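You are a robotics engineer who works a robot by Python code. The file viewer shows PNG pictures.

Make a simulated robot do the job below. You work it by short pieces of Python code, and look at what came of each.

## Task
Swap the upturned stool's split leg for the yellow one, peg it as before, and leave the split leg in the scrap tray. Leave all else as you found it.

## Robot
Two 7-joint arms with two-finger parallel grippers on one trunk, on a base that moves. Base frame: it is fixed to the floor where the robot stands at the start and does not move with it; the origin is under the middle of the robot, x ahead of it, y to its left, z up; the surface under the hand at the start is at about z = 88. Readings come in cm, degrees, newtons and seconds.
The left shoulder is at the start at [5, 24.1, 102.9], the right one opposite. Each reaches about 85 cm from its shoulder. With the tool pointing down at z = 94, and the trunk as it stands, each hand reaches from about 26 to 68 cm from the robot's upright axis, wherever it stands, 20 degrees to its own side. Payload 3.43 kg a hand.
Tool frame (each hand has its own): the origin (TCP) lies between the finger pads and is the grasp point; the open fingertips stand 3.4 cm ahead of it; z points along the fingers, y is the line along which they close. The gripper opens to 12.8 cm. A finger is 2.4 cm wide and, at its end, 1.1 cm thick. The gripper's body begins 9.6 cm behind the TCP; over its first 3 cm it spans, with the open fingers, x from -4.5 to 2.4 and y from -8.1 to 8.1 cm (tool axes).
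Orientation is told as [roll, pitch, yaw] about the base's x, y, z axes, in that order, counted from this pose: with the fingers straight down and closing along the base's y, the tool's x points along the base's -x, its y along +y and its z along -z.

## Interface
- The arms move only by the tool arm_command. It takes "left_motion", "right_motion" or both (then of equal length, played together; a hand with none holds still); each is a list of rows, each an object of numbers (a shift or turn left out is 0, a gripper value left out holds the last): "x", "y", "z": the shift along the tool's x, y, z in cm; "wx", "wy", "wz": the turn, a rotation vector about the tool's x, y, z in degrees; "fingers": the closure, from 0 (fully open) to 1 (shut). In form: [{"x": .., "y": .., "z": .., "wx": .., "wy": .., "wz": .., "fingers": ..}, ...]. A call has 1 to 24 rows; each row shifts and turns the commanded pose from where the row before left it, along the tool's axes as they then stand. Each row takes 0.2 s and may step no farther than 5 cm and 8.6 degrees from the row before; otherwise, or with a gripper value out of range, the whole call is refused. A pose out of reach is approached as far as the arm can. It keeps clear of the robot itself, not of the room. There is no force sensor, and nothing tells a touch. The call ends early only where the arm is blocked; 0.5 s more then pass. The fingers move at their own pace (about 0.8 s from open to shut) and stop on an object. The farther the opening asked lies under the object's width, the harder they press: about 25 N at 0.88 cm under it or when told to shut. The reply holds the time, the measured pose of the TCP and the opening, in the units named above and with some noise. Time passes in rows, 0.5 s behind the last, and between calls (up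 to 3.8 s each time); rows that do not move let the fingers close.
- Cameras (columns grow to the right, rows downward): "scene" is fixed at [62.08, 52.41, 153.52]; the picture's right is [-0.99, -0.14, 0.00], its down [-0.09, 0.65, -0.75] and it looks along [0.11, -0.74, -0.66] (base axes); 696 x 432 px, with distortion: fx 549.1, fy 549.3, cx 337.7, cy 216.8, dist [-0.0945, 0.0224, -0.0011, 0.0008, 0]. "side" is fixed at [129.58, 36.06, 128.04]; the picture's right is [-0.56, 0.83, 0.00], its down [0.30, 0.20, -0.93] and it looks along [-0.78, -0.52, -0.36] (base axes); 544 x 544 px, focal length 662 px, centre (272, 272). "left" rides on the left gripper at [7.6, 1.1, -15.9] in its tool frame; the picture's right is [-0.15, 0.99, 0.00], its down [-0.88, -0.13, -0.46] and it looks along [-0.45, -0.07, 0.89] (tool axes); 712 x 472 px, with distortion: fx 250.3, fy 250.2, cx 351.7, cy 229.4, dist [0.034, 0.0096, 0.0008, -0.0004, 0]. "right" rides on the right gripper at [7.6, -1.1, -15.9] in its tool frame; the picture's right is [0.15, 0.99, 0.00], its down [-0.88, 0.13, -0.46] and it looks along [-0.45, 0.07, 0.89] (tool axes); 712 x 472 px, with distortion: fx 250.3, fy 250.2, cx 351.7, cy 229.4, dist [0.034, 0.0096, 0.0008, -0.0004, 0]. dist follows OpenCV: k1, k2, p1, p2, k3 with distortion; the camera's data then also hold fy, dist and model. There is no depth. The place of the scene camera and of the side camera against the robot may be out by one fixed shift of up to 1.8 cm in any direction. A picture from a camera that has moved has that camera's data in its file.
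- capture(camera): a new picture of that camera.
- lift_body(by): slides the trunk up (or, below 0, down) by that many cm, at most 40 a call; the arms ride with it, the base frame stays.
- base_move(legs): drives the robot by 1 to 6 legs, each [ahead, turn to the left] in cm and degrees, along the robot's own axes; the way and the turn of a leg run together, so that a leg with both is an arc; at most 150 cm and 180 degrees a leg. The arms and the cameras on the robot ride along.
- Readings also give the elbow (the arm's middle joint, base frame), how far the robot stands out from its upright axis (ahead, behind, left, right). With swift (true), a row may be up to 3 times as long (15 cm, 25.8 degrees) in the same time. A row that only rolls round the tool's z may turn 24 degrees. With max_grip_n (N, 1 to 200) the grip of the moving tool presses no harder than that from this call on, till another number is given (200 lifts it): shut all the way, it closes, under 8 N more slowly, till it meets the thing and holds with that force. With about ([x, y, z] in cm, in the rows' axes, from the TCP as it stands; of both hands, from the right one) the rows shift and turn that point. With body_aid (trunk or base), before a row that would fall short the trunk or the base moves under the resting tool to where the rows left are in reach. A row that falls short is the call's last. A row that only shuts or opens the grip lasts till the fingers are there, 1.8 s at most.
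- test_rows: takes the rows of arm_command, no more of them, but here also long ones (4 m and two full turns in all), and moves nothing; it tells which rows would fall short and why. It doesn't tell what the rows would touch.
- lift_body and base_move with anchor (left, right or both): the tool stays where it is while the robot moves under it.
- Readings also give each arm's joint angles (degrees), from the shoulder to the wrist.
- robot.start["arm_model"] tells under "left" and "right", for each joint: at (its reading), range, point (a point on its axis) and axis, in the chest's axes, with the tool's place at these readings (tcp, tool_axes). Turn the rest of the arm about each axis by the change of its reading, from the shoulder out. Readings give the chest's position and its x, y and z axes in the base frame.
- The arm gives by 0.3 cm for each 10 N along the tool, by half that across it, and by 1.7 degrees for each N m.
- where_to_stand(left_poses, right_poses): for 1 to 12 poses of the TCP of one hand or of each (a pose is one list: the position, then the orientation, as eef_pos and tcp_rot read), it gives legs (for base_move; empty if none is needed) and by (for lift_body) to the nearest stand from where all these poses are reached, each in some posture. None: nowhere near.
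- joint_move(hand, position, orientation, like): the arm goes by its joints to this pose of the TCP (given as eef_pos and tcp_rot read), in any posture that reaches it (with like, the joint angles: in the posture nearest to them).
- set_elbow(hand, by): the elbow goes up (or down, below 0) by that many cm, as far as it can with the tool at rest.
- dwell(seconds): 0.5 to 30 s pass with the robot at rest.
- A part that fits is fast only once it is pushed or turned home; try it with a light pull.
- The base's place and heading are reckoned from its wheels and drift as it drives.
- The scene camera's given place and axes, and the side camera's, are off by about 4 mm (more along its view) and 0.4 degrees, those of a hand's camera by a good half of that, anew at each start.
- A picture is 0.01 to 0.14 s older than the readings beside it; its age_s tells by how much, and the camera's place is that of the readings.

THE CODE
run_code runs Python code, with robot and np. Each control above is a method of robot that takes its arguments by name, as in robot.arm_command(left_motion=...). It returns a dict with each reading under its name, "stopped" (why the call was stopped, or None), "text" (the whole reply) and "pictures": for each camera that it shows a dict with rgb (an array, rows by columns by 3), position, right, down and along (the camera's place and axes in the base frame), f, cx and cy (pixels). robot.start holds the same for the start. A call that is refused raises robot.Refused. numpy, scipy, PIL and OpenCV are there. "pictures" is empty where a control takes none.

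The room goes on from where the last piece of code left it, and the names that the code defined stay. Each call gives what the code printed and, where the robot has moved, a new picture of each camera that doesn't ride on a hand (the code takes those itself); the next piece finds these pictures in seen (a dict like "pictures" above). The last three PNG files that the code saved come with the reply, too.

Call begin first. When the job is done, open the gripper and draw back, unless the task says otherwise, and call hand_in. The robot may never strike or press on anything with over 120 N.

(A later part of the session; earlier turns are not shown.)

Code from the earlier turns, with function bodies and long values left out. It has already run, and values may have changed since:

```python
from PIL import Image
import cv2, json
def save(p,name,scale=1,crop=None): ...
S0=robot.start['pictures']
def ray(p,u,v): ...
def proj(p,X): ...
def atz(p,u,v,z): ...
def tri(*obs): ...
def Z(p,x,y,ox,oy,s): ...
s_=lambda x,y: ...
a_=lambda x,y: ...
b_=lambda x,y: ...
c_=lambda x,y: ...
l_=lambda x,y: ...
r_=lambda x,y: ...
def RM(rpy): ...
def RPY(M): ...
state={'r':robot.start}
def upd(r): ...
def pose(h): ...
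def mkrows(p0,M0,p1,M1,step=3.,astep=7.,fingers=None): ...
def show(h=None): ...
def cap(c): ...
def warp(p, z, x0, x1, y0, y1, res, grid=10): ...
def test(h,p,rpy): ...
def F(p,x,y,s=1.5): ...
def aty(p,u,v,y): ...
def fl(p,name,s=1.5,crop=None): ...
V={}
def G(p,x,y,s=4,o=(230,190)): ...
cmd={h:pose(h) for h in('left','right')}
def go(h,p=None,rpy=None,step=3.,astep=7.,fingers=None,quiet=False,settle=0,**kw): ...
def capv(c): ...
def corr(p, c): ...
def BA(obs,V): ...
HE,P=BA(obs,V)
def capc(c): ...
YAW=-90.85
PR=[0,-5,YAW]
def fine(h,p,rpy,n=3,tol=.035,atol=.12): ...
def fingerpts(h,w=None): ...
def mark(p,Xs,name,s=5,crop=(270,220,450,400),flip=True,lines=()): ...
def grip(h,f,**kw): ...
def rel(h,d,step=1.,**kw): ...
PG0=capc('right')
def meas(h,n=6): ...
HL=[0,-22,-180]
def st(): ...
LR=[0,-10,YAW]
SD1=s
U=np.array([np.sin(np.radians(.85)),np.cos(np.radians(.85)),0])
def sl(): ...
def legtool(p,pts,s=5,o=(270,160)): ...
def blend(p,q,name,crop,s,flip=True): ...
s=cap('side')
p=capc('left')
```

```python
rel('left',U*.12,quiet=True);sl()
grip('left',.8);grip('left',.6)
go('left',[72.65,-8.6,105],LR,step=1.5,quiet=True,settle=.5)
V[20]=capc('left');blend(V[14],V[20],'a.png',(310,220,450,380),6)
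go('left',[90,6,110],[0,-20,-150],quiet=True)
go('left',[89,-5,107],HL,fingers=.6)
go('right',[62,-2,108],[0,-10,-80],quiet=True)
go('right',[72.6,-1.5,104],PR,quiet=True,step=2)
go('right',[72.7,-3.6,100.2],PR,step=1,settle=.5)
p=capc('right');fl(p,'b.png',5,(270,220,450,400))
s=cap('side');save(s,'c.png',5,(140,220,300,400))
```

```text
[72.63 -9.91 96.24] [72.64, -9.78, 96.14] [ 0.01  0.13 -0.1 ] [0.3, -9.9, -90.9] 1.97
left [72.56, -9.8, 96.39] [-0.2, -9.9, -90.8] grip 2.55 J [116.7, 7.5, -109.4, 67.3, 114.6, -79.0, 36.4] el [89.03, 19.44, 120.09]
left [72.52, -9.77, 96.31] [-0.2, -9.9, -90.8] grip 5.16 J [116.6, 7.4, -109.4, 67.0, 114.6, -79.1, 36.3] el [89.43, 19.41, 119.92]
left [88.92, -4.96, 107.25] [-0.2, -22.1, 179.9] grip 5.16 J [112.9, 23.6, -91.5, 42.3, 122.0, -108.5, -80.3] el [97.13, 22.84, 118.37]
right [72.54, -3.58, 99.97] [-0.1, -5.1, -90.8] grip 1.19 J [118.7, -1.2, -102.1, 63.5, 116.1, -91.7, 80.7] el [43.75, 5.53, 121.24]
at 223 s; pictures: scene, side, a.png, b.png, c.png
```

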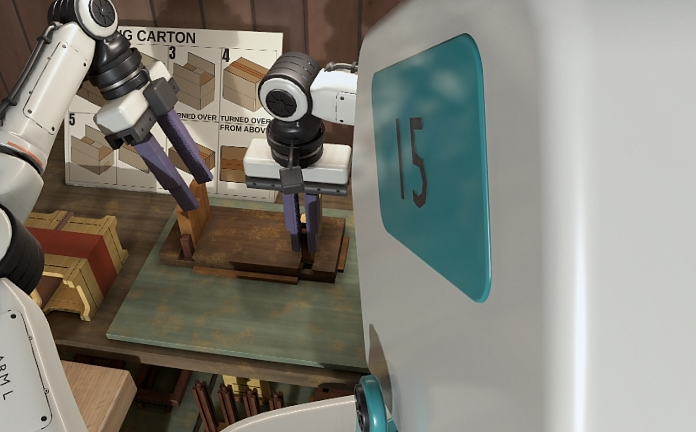

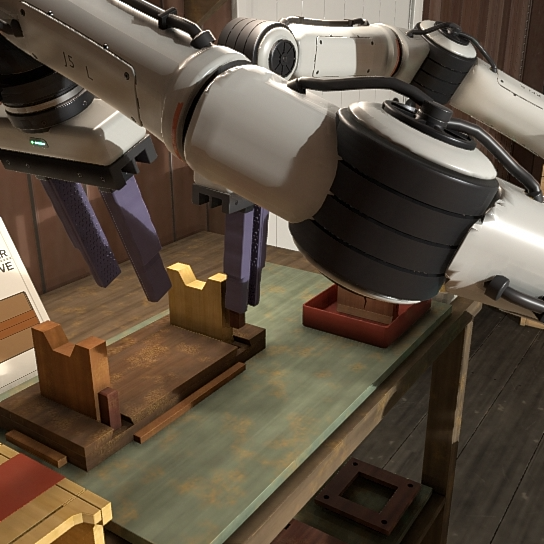

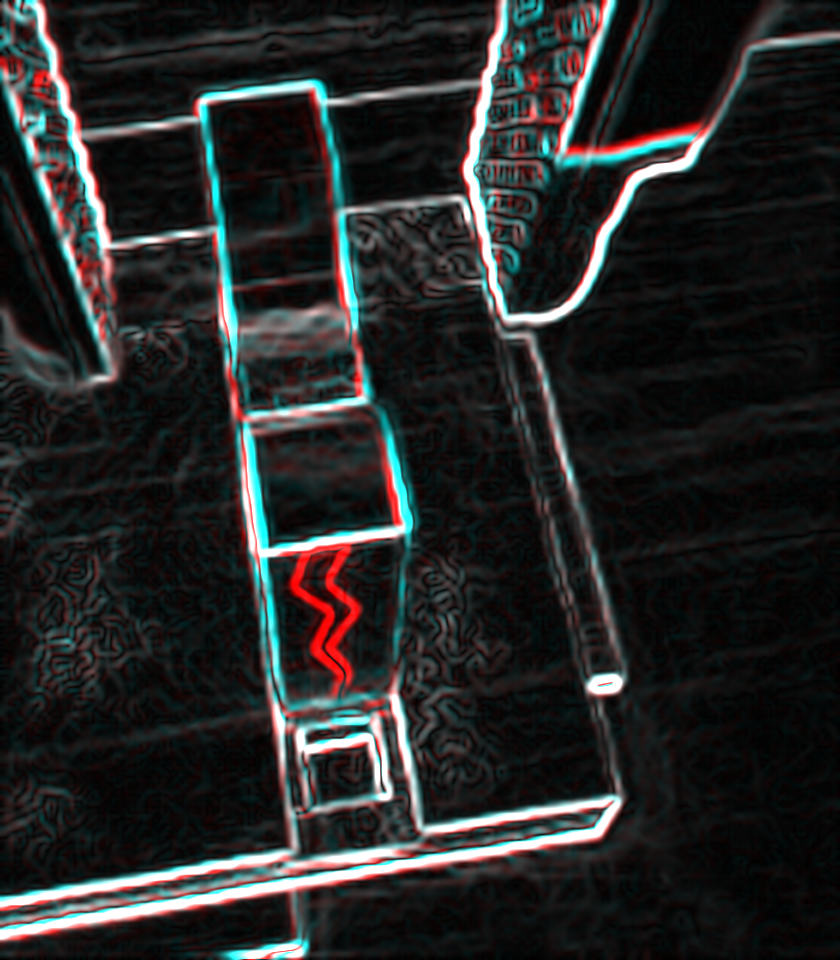

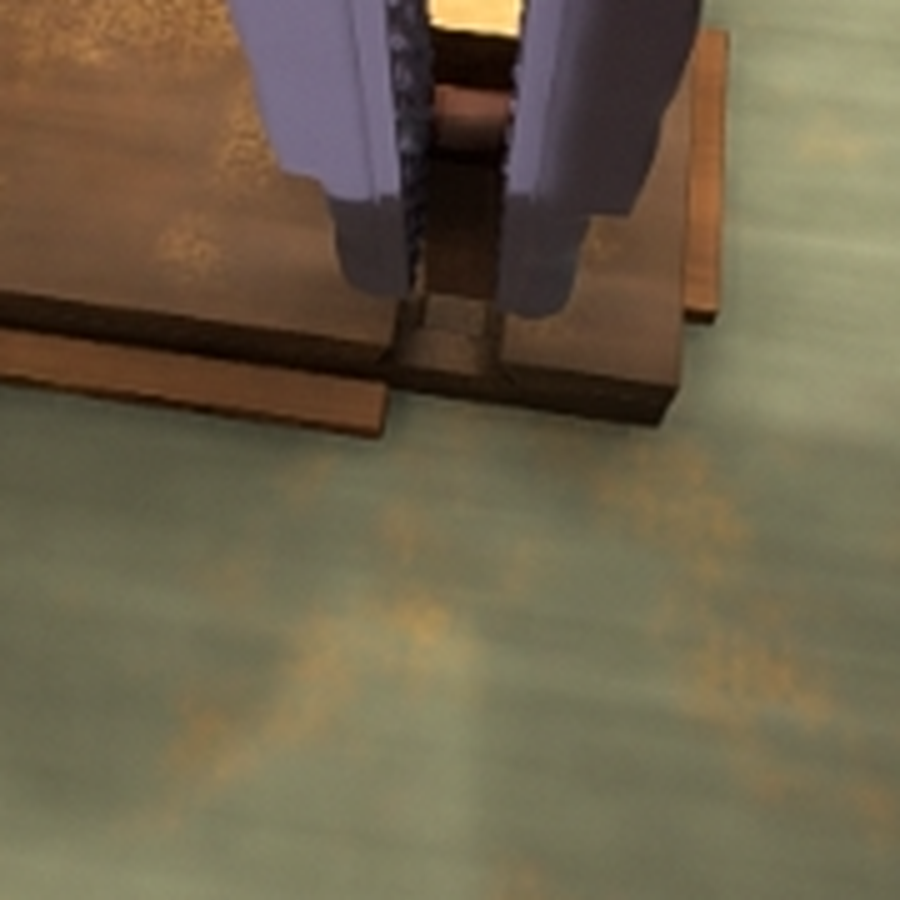

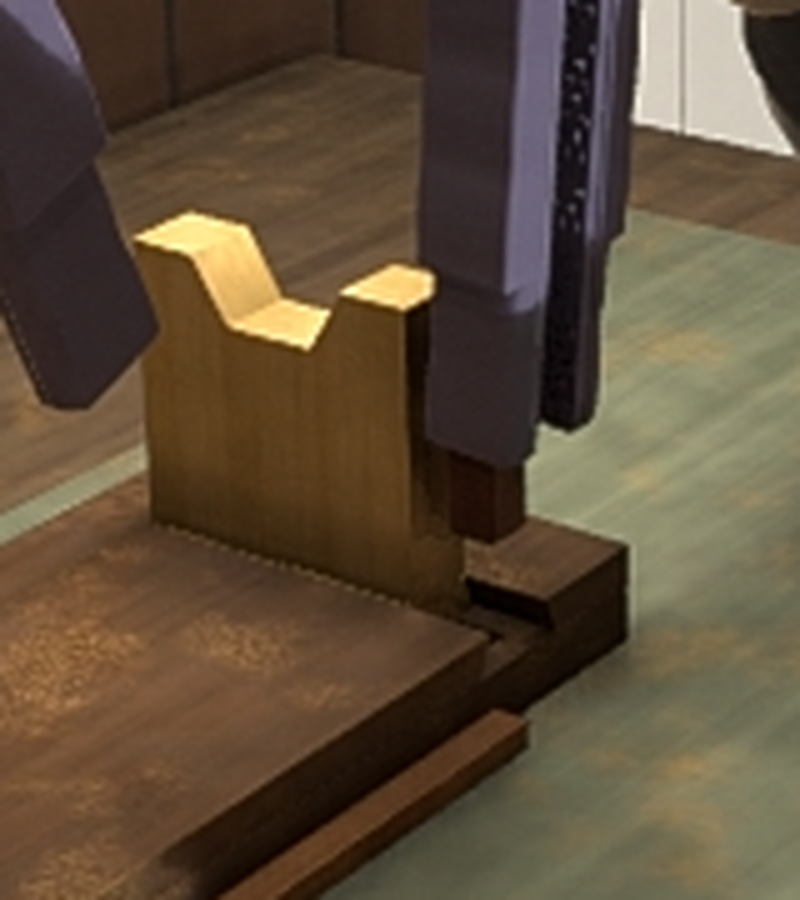

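```python
def sr():
    r=state['r'];print(cmd['right'][0].round(2),r['right_eef_pos'],(np.array(r['right_eef_pos'])-cmd['right'][0]).round(2),r['right_tcp_rot'],r['right_grip_width'])
go('right',[72.75,-3.95,98.6],PR,step=.6,quiet=True);sr()
go('right',[72.75,-4.12,97.8],PR,step=.4,quiet=True,settle=.5);sr()
def relwarp(p,z,res=.02):
    q=dict(p);t=p['tcp'][0].copy();t[2]=0;q['position']=p['position']-t
    return warp(q,z,-6,8,-7,3,res,grid=0)
def pegoff(p):
    a=relwarp(PG0,92.0);b=relwarp(p,92.0)
    def E(im):
        g=np.log(cv2.GaussianBlur(im.astype(np.float32),(0,0),2)+10);return np.sqrt((cv2.Sobel(g,cv2.CV_32F,1,0)**2+cv2.Sobel(g,cv2.CV_32F,0,1)**2).sum(2))
    ea,eb=E(a),E(b)
    Image.fromarray(np.hstack([a,b,(np.clip(np.stack([ea,eb,eb],2)/np.percentile(ea,97),0,1)*255).astype(np.uint8)])).save('a.png')
    # seat corner patch: x rel -5.2..-3.4, y rel -1.2..0.9
    r0,r1=int((8+3.4)/.02),int((8+5.2)/.02);c0,c1=int((3-.8)/.02),int((3+1.2)/.02)
    m=cv2.matchTemplate(eb[r0-25:r1+25,c0-25:c1+25],ea[r0:r1,c0:c1],cv2.TM_CCOEFF_NORMED);_,v,_,l=cv2.minMaxLoc(m)
    print('stool rel. to hand: dx %.2f dy %.2f score %.2f'%(-(l[1]-25)*.02,-(l[0]-25)*.02,v))
p=capc('right');pegoff(p);fl(p,'b.png',5,(270,220,450,400))
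s=cap('side');save(s,'c.png',10,(200,290,280,370))
```

```text
[72.75 -3.95 98.6 ] [72.67, -3.91, 98.49] [-0.08  0.04 -0.11] [-0.1, -5.1, -90.7] 1.19
[72.75 -4.12 97.8 ] [72.67, -4.17, 97.61] [-0.08 -0.05 -0.19] [-0.2, -5.1, -90.8] 1.19
stool rel. to hand: dx 0.08 dy -0.08 score 0.96
at 226 s; pictures: scene, side, a.png, b.png, c.png
```

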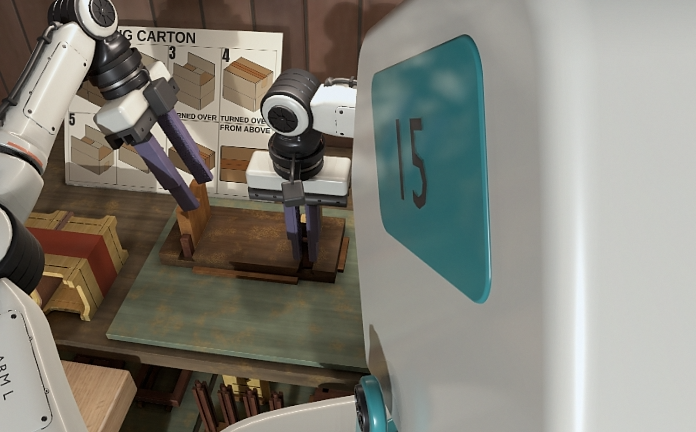

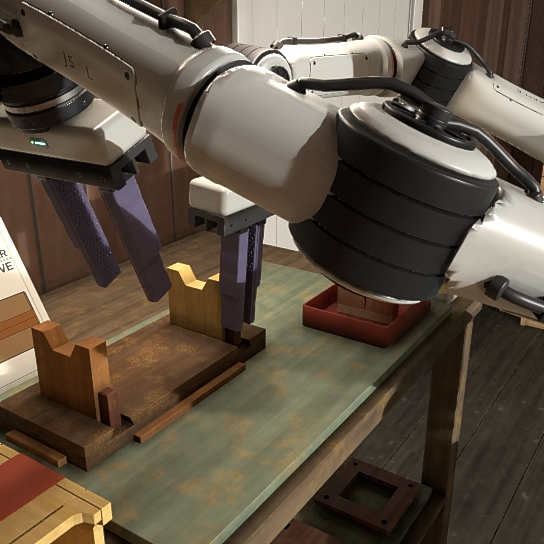

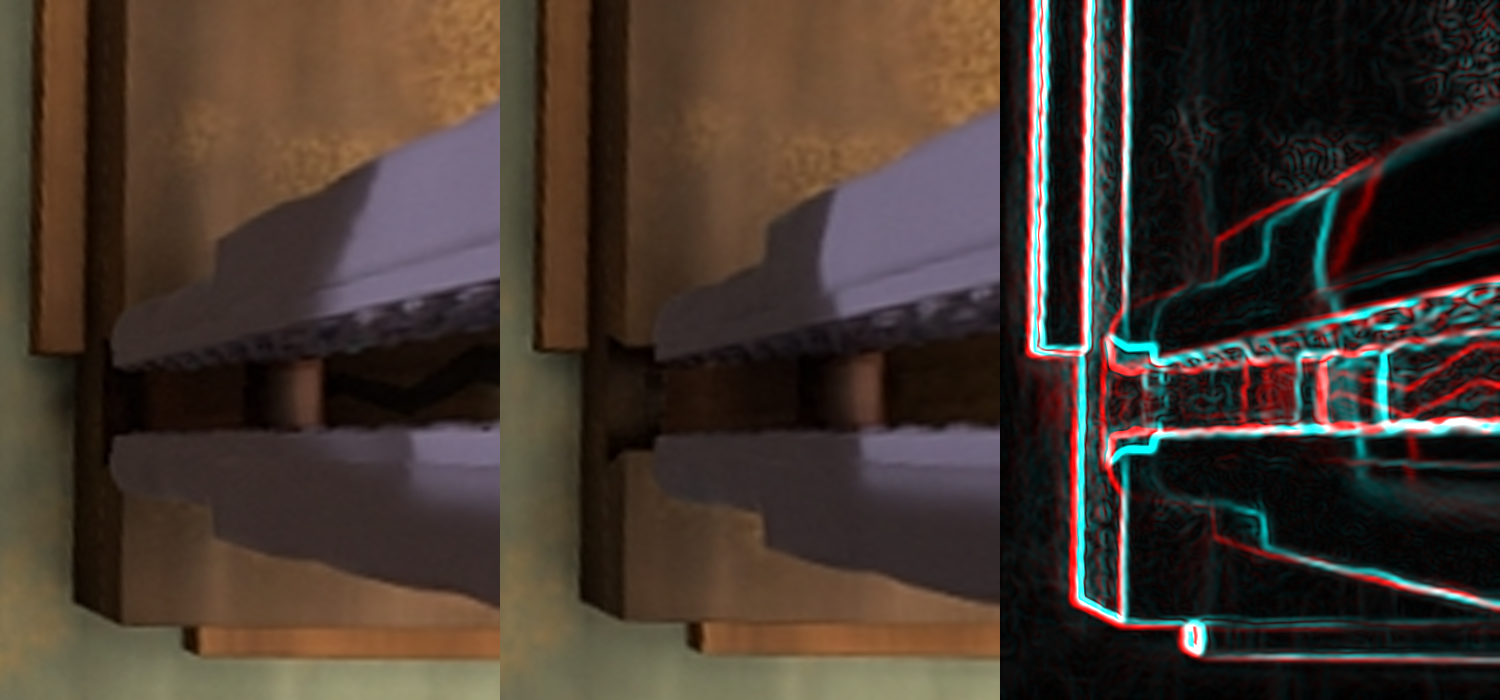

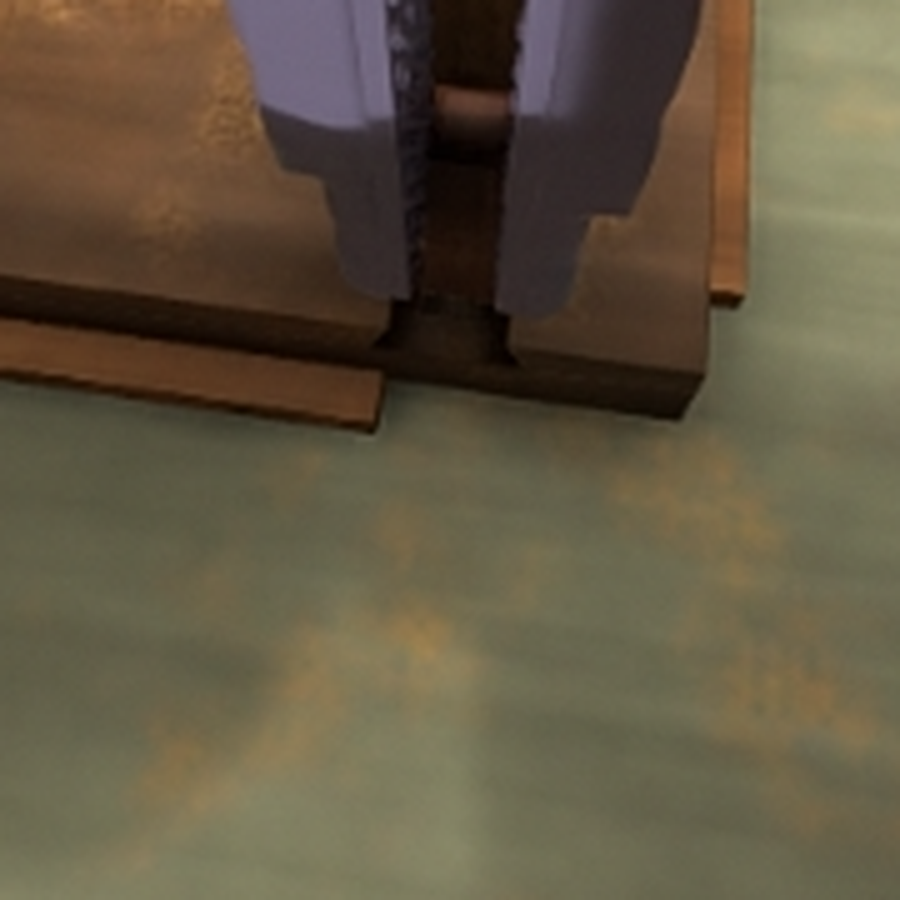

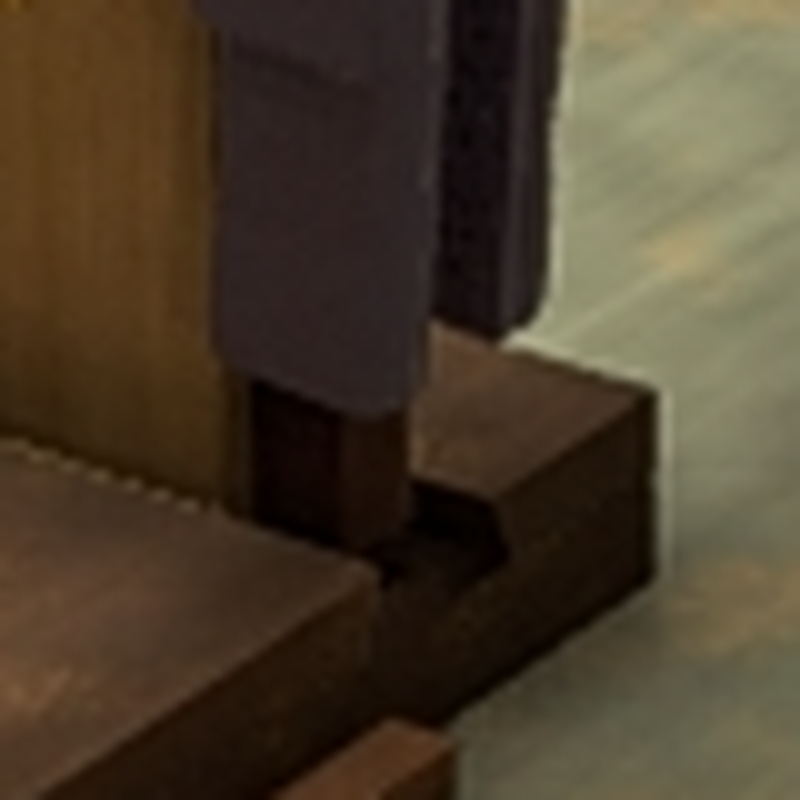

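```python
rel('right',[.04,-.04,0],quiet=True)
for i in range(8):
    rel('right',[0,0,-.2],quiet=True);sr()
    if state['r']['right_eef_pos'][2]-cmd['right'][0][2]>.2: print('lag');break
p=capc('right');pegoff(p);blend(PG0,p,'b.png',(310,220,440,320),7)
s=cap('side');save(s,'c.png',10,(200,290,280,370))
```

```text
[72.79 -4.16 97.6 ] [72.72, -4.22, 97.51] [-0.07 -0.06 -0.09] [-0.2, -5.1, -90.8] 1.19
[72.79 -4.16 97.4 ] [72.77, -4.21, 97.34] [-0.02 -0.05 -0.06] [-0.2, -5.1, -90.8] 1.19
[72.79 -4.16 97.2 ] [72.75, -4.23, 97.04] [-0.04 -0.07 -0.16] [-0.1, -5.1, -90.8] 1.19
[72.79 -4.16 97.  ] [72.8, -4.12, 96.97] [ 0.01  0.04 -0.03] [-0.1, -5.1, -90.8] 1.19
[72.79 -4.16 96.8 ] [72.73, -4.22, 96.86] [-0.06 -0.06  0.06] [-0.1, -5.2, -90.8] 1.19
[72.79 -4.16 96.6 ] [72.71, -4.15, 96.65] [-0.08  0.01  0.05] [-0.1, -5.2, -90.8] 1.19
[72.79 -4.16 96.4 ] [72.83, -4.2, 96.5] [ 0.04 -0.04  0.1 ] [-0.1, -5.3, -90.8] 1.19
[72.79 -4.16 96.2 ] [72.73, -4.06, 96.52] [-0.06  0.1   0.32] [0.0, -5.4, -90.8] 1.19
lag
stool rel. to hand: dx 0.14 dy -0.08 score 0.95
at 230 s; pictures: scene, side, a.png, b.png, c.png
```

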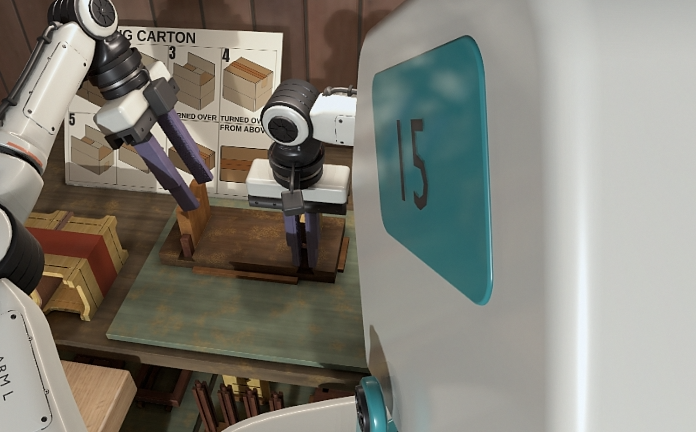

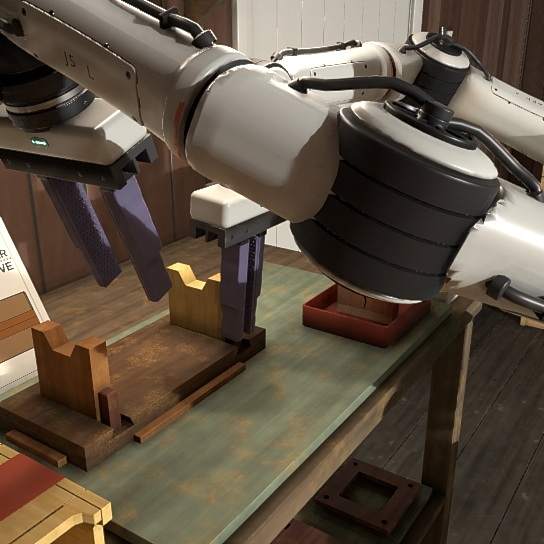

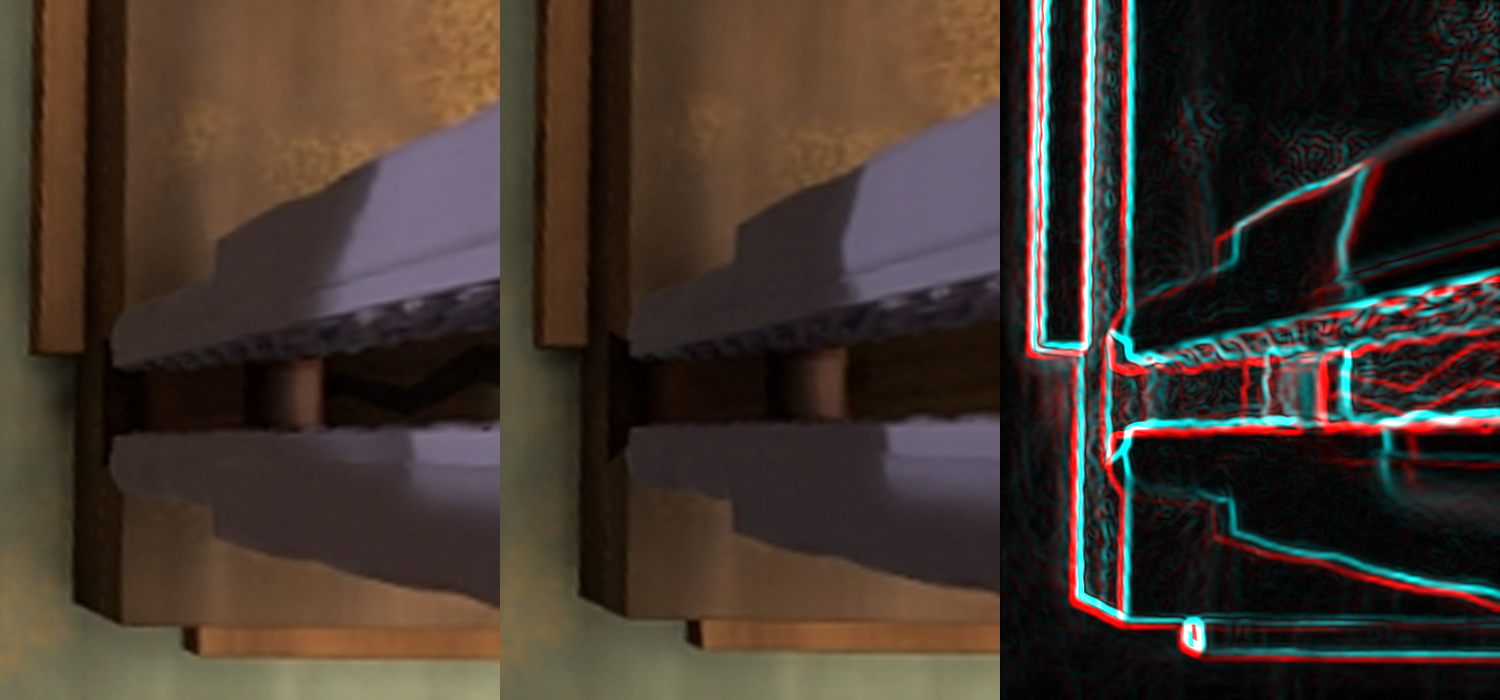

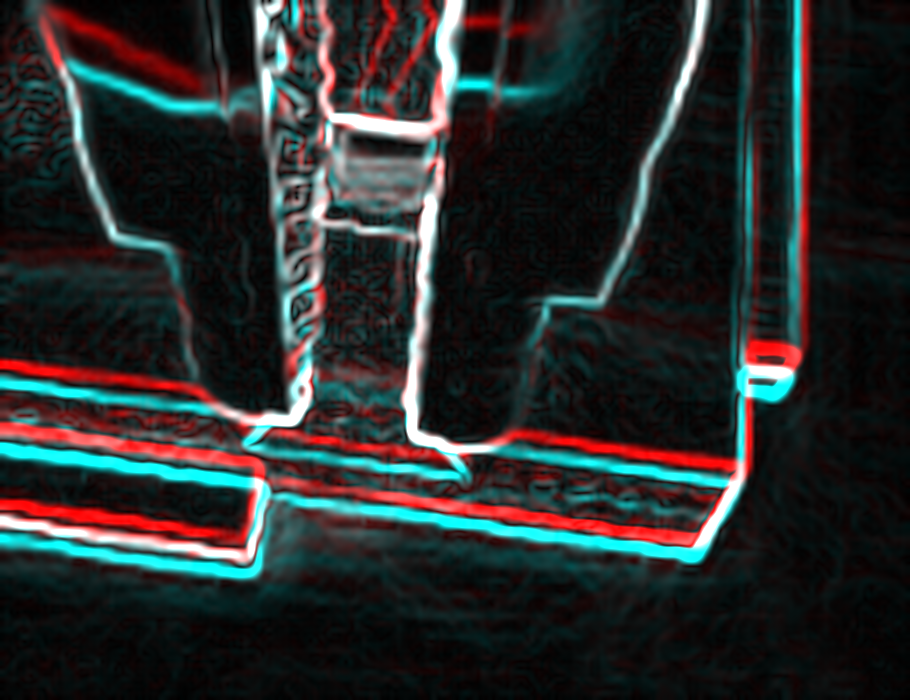

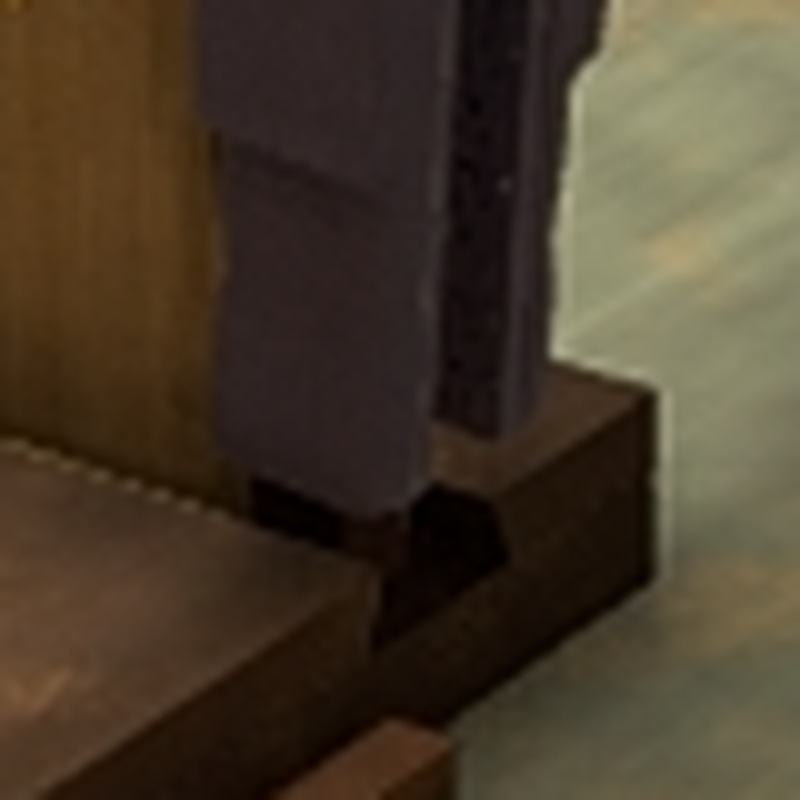

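```python
for i in range(9):
    rel('right',[0,0,-.15],quiet=True);sr()
    lag=state['r']['right_eef_pos'][2]-cmd['right'][0][2]
    if lag>.85: print('lag');break
p=capc('right');blend(PG0,p,'b.png',(310,220,440,320),7)
s=cap('side');save(s,'c.png',10,(200,290,280,370))
```

```text
[72.79 -4.16 96.05] [72.7, -4.05, 96.47] [-0.09  0.11  0.42] [0.2, -5.4, -90.8] 1.19
[72.79 -4.16 95.9 ] [72.69, -4.22, 96.43] [-0.1  -0.06  0.53] [0.1, -5.4, -90.8] 1.19
[72.79 -4.16 95.75] [72.68, -4.23, 96.39] [-0.11 -0.07  0.64] [0.1, -5.3, -90.7] 1.19
[72.79 -4.16 95.6 ] [72.8, -4.03, 96.35] [0.01 0.13 0.75] [0.1, -5.5, -90.9] 1.19
[72.79 -4.16 95.45] [72.78, -4.19, 95.92] [-0.01 -0.03  0.47] [0.2, -5.3, -90.7] 1.19
[72.79 -4.16 95.3 ] [72.68, -4.19, 95.96] [-0.11 -0.03  0.66] [0.2, -5.3, -90.7] 1.19
[72.79 -4.16 95.15] [72.7, -4.19, 95.96] [-0.09 -0.03  0.81] [0.1, -5.3, -90.7] 1.19
[72.79 -4.16 95.  ] [72.69, -4.18, 95.94] [-0.1  -0.02  0.94] [0.2, -5.3, -90.8] 1.19
lag
at 233 s; pictures: scene, side, b.png, c.png
```

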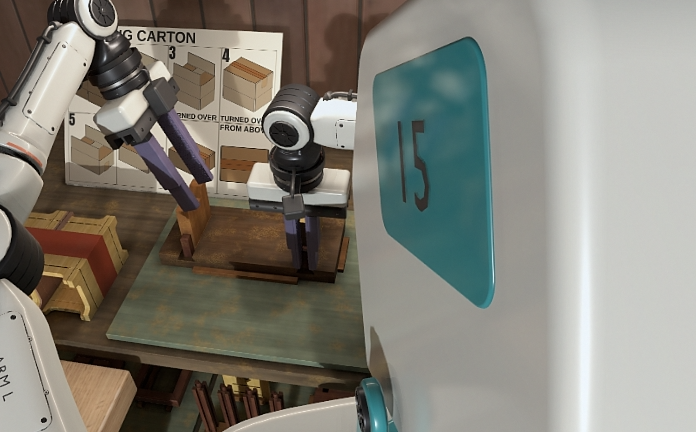

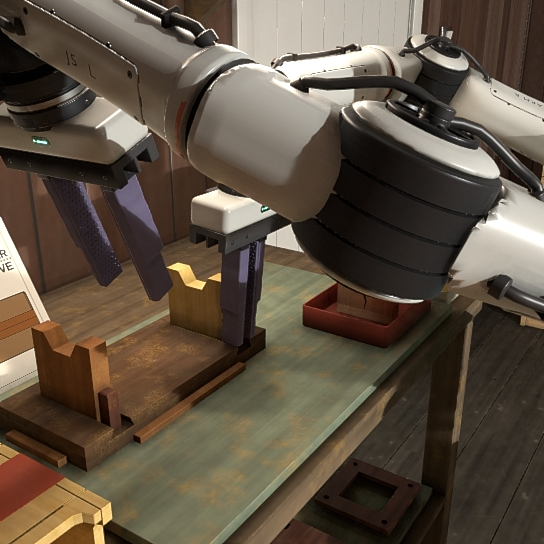

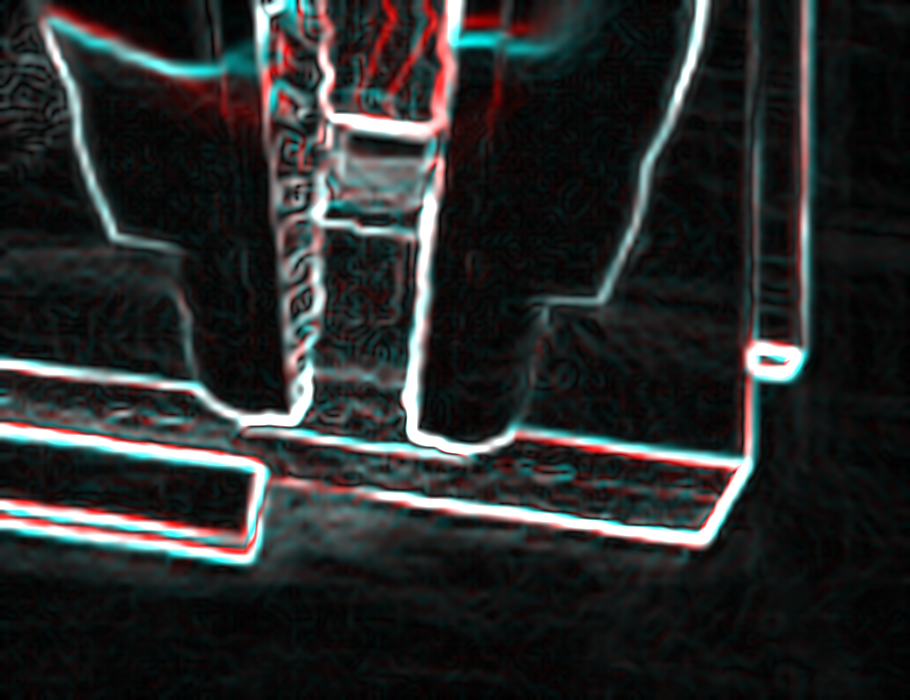

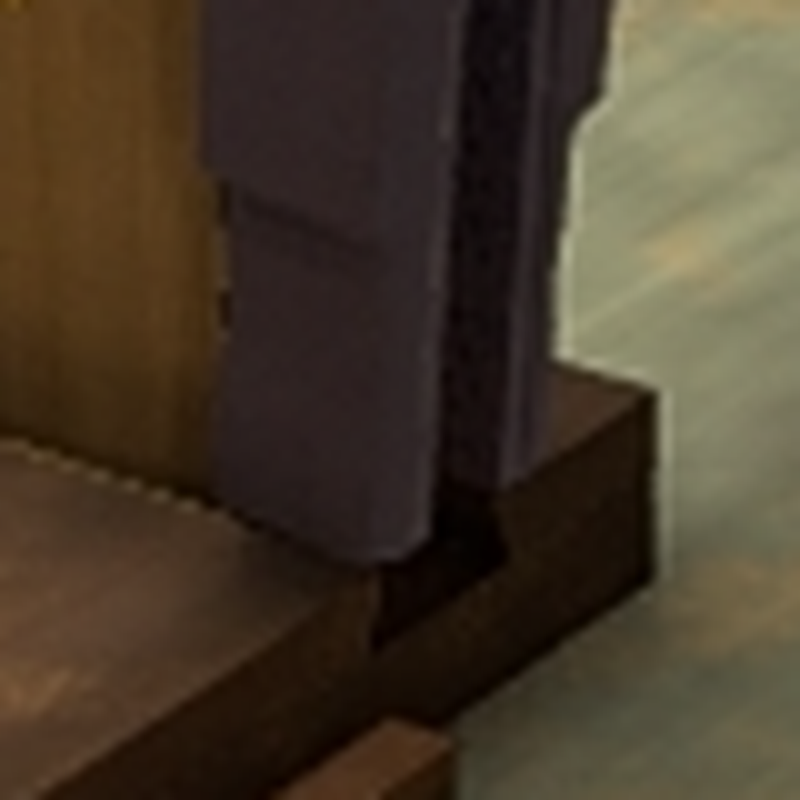

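```python
go('right',[72.76,-4.16,96.0],PR,step=.25,quiet=True,settle=.5);sr()
pa=capc('right')
rel('right',[0,0,.4],step=.1,quiet=True,settle=.5);sr()
pb=capc('right');blend(pa,pb,'a.png',(310,220,440,320),7)
rel('right',[0,0,-.4],step=.1,quiet=True,settle=.5);sr()
rel('right',[0,0,-.4],step=.2,quiet=True);sr()
rel('right',[0,0,.4],step=.2,quiet=True,settle=.5);sr()
pc=capc('right');blend(PG0,pc,'b.png',(310,220,440,320),7)
```

```text
[72.76 -4.16 96.  ] [72.69, -4.23, 95.96] [-0.07 -0.07 -0.04] [0.1, -4.9, -90.7] 1.19
[72.76 -4.16 96.4 ] [72.7, -4.18, 96.14] [-0.06 -0.02 -0.26] [-0.2, -4.6, -90.7] 1.19
[72.76 -4.16 96.  ] [72.7, -4.21, 95.96] [-0.06 -0.05 -0.04] [-0.3, -5.0, -90.9] 1.19
[72.76 -4.16 95.6 ] [72.7, -4.19, 95.96] [-0.06 -0.03  0.36] [-0.2, -5.2, -90.8] 1.19
[72.76 -4.16 96.  ] [72.68, -4.2, 95.96] [-0.08 -0.04 -0.04] [0.0, -5.1, -90.8] 1.19
at 240 s; pictures: scene, side, a.png, b.png
```

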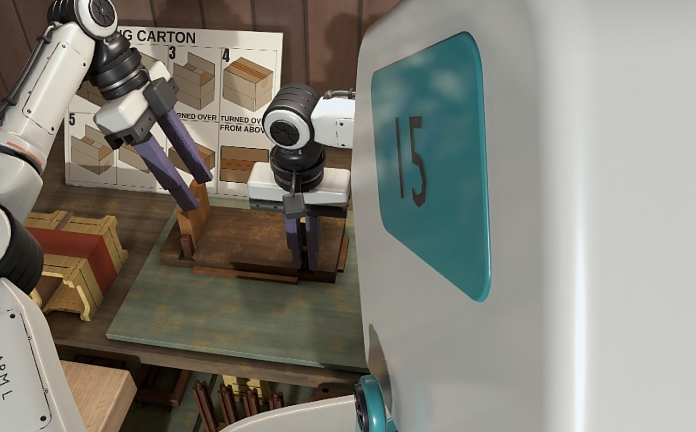

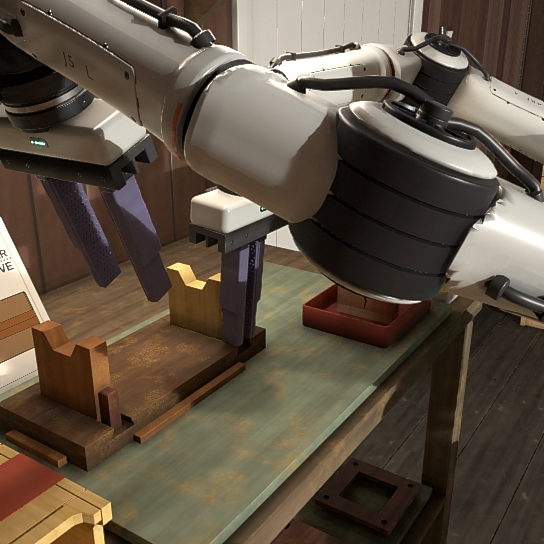

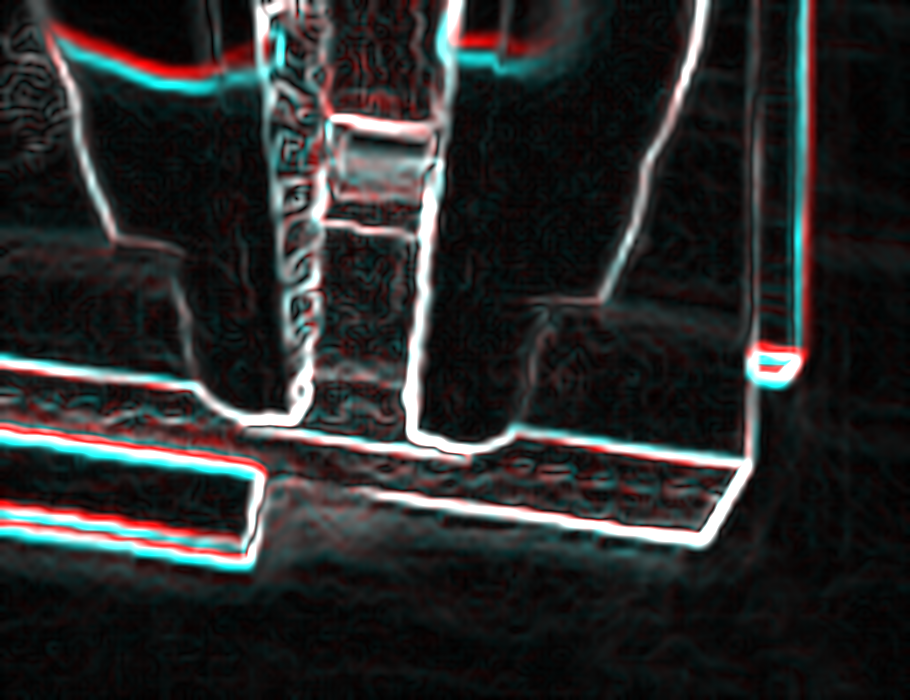

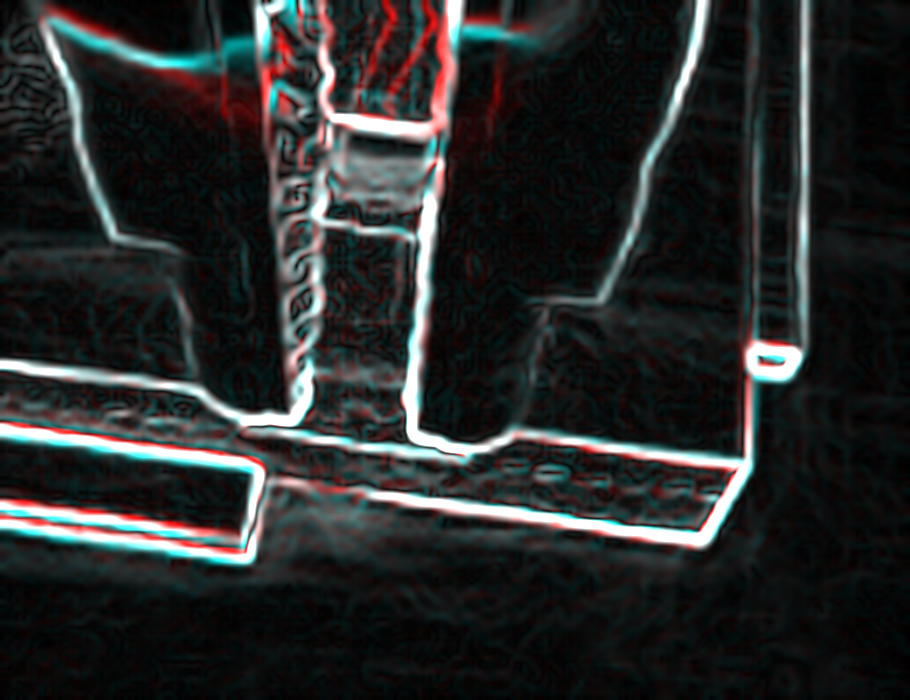

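```python
grip('right',.86);grip('right',.68)
go('right',[72.7,-3.2,104],PR,step=1.5,quiet=True)
go('left',[90,8,111],[0,-20,-150],quiet=True)
go('left',[88,24,116],[0,-20,-90],fingers=0)
go('right',[72,-5,105],[0,-15,-60],quiet=True,fingers=0)
go('right',[72,-7,104],[0,-35,-20],settle=.5)
p=capc('right');fl(p,'a.png',4,(230,190,490,440))
go('right',[62,0,108],[0,-15,-60],quiet=True)
go('right',[48,6,110],[0,-10,-75],settle=.5)
p=capc('right');fl(p,'b.png')
s=cap('side');blend(S0['side'],s,'c.png',(0,200,500,500),2,flip=False)
```

```text
right [72.64, -4.2, 95.77] [0.0, -5.1, -90.8] grip 1.78 J [115.8, -0.4, -105.4, 66.7, 114.7, -86.3, 81.8] el [43.34, 4.57, 119.99]
right [72.64, -4.19, 95.78] [0.0, -5.1, -90.8] grip 4.08 J [115.8, -0.4, -105.4, 66.7, 114.7, -86.3, 81.8] el [43.34, 4.57, 119.99]
left [87.97, 24.32, 116.04] [0.0, -20.2, -90.2] grip 12.76 J [155.6, 65.5, -91.9, 117.3, 131.2, -109.9, 44.4] el [106.45, 47.92, 120.15]
right [71.93, -7.11, 103.78] [0.0, -34.8, -20.2] grip 12.77 J [113.1, 25.2, -90.8, 91.4, 101.4, -64.9, 17.2] el [30.09, 1.55, 118.15]
right [48.02, 5.85, 109.95] [0.1, -9.9, -75.0] grip 12.77 J [141.4, 44.2, -94.5, 114.2, 127.2, -100.3, 75.0] el [17.88, 10.13, 125.09]
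at 256 s; pictures: scene, side, a.png, b.png, c.png
```

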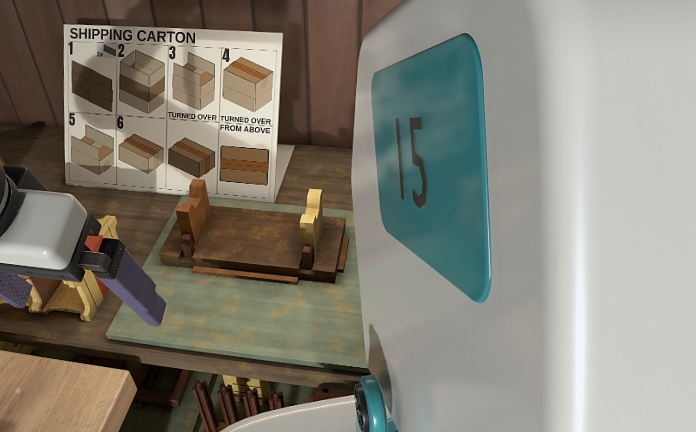

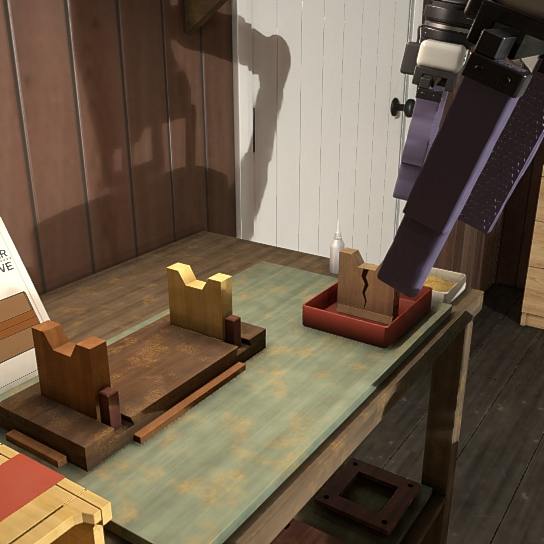

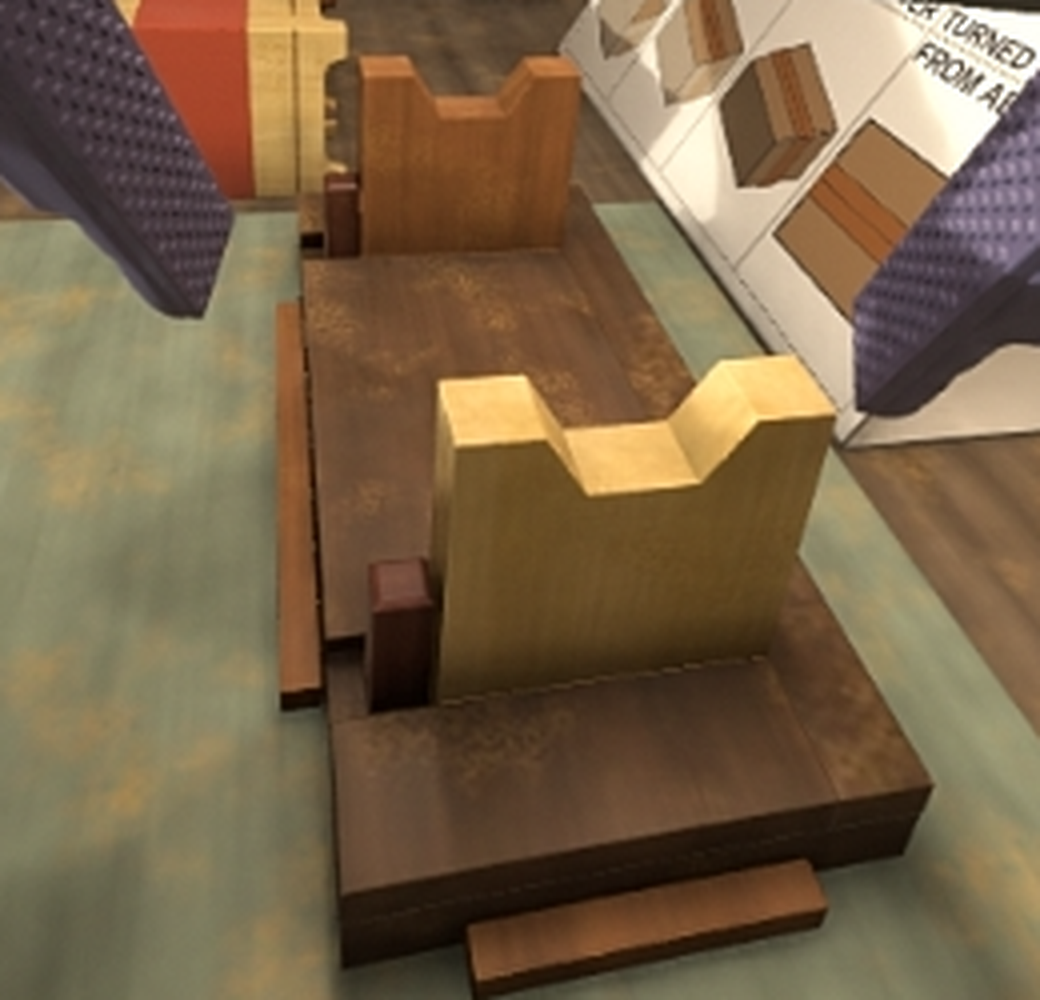

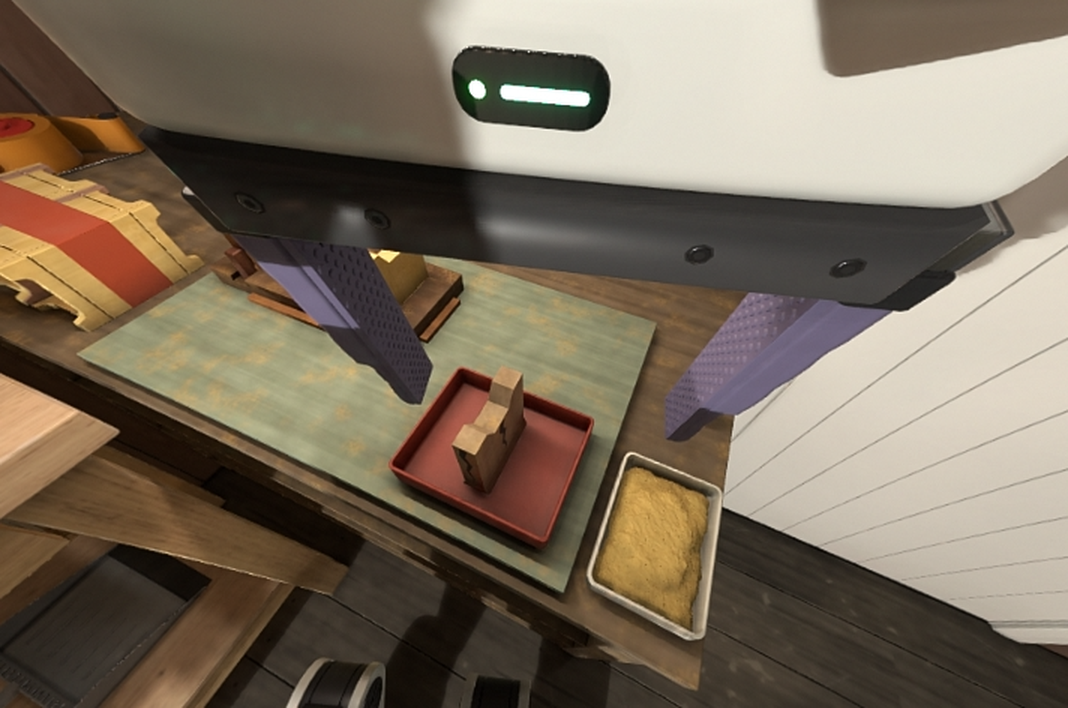

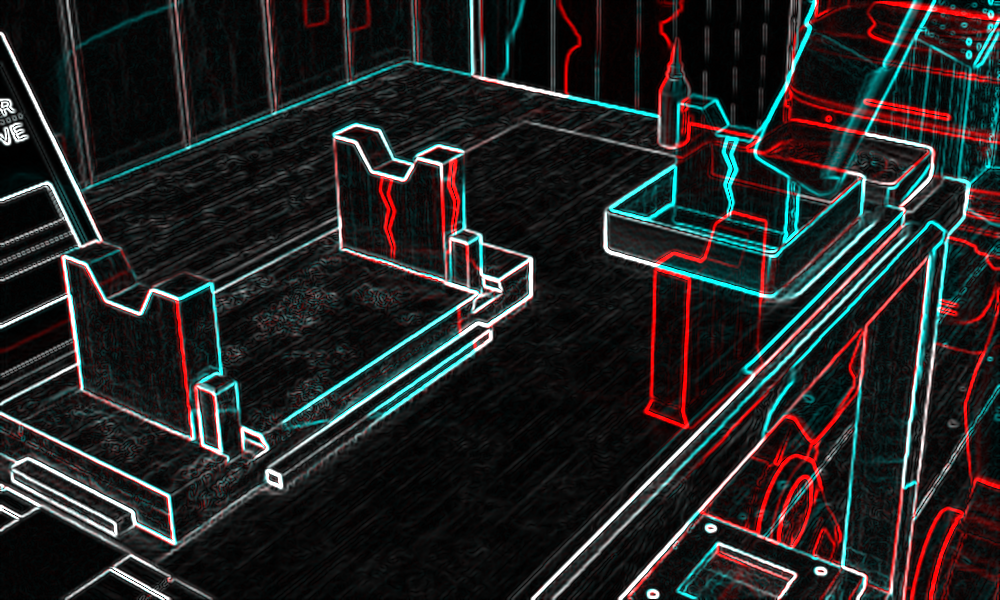

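Request:
hand_in()

```text
Handed in.
```

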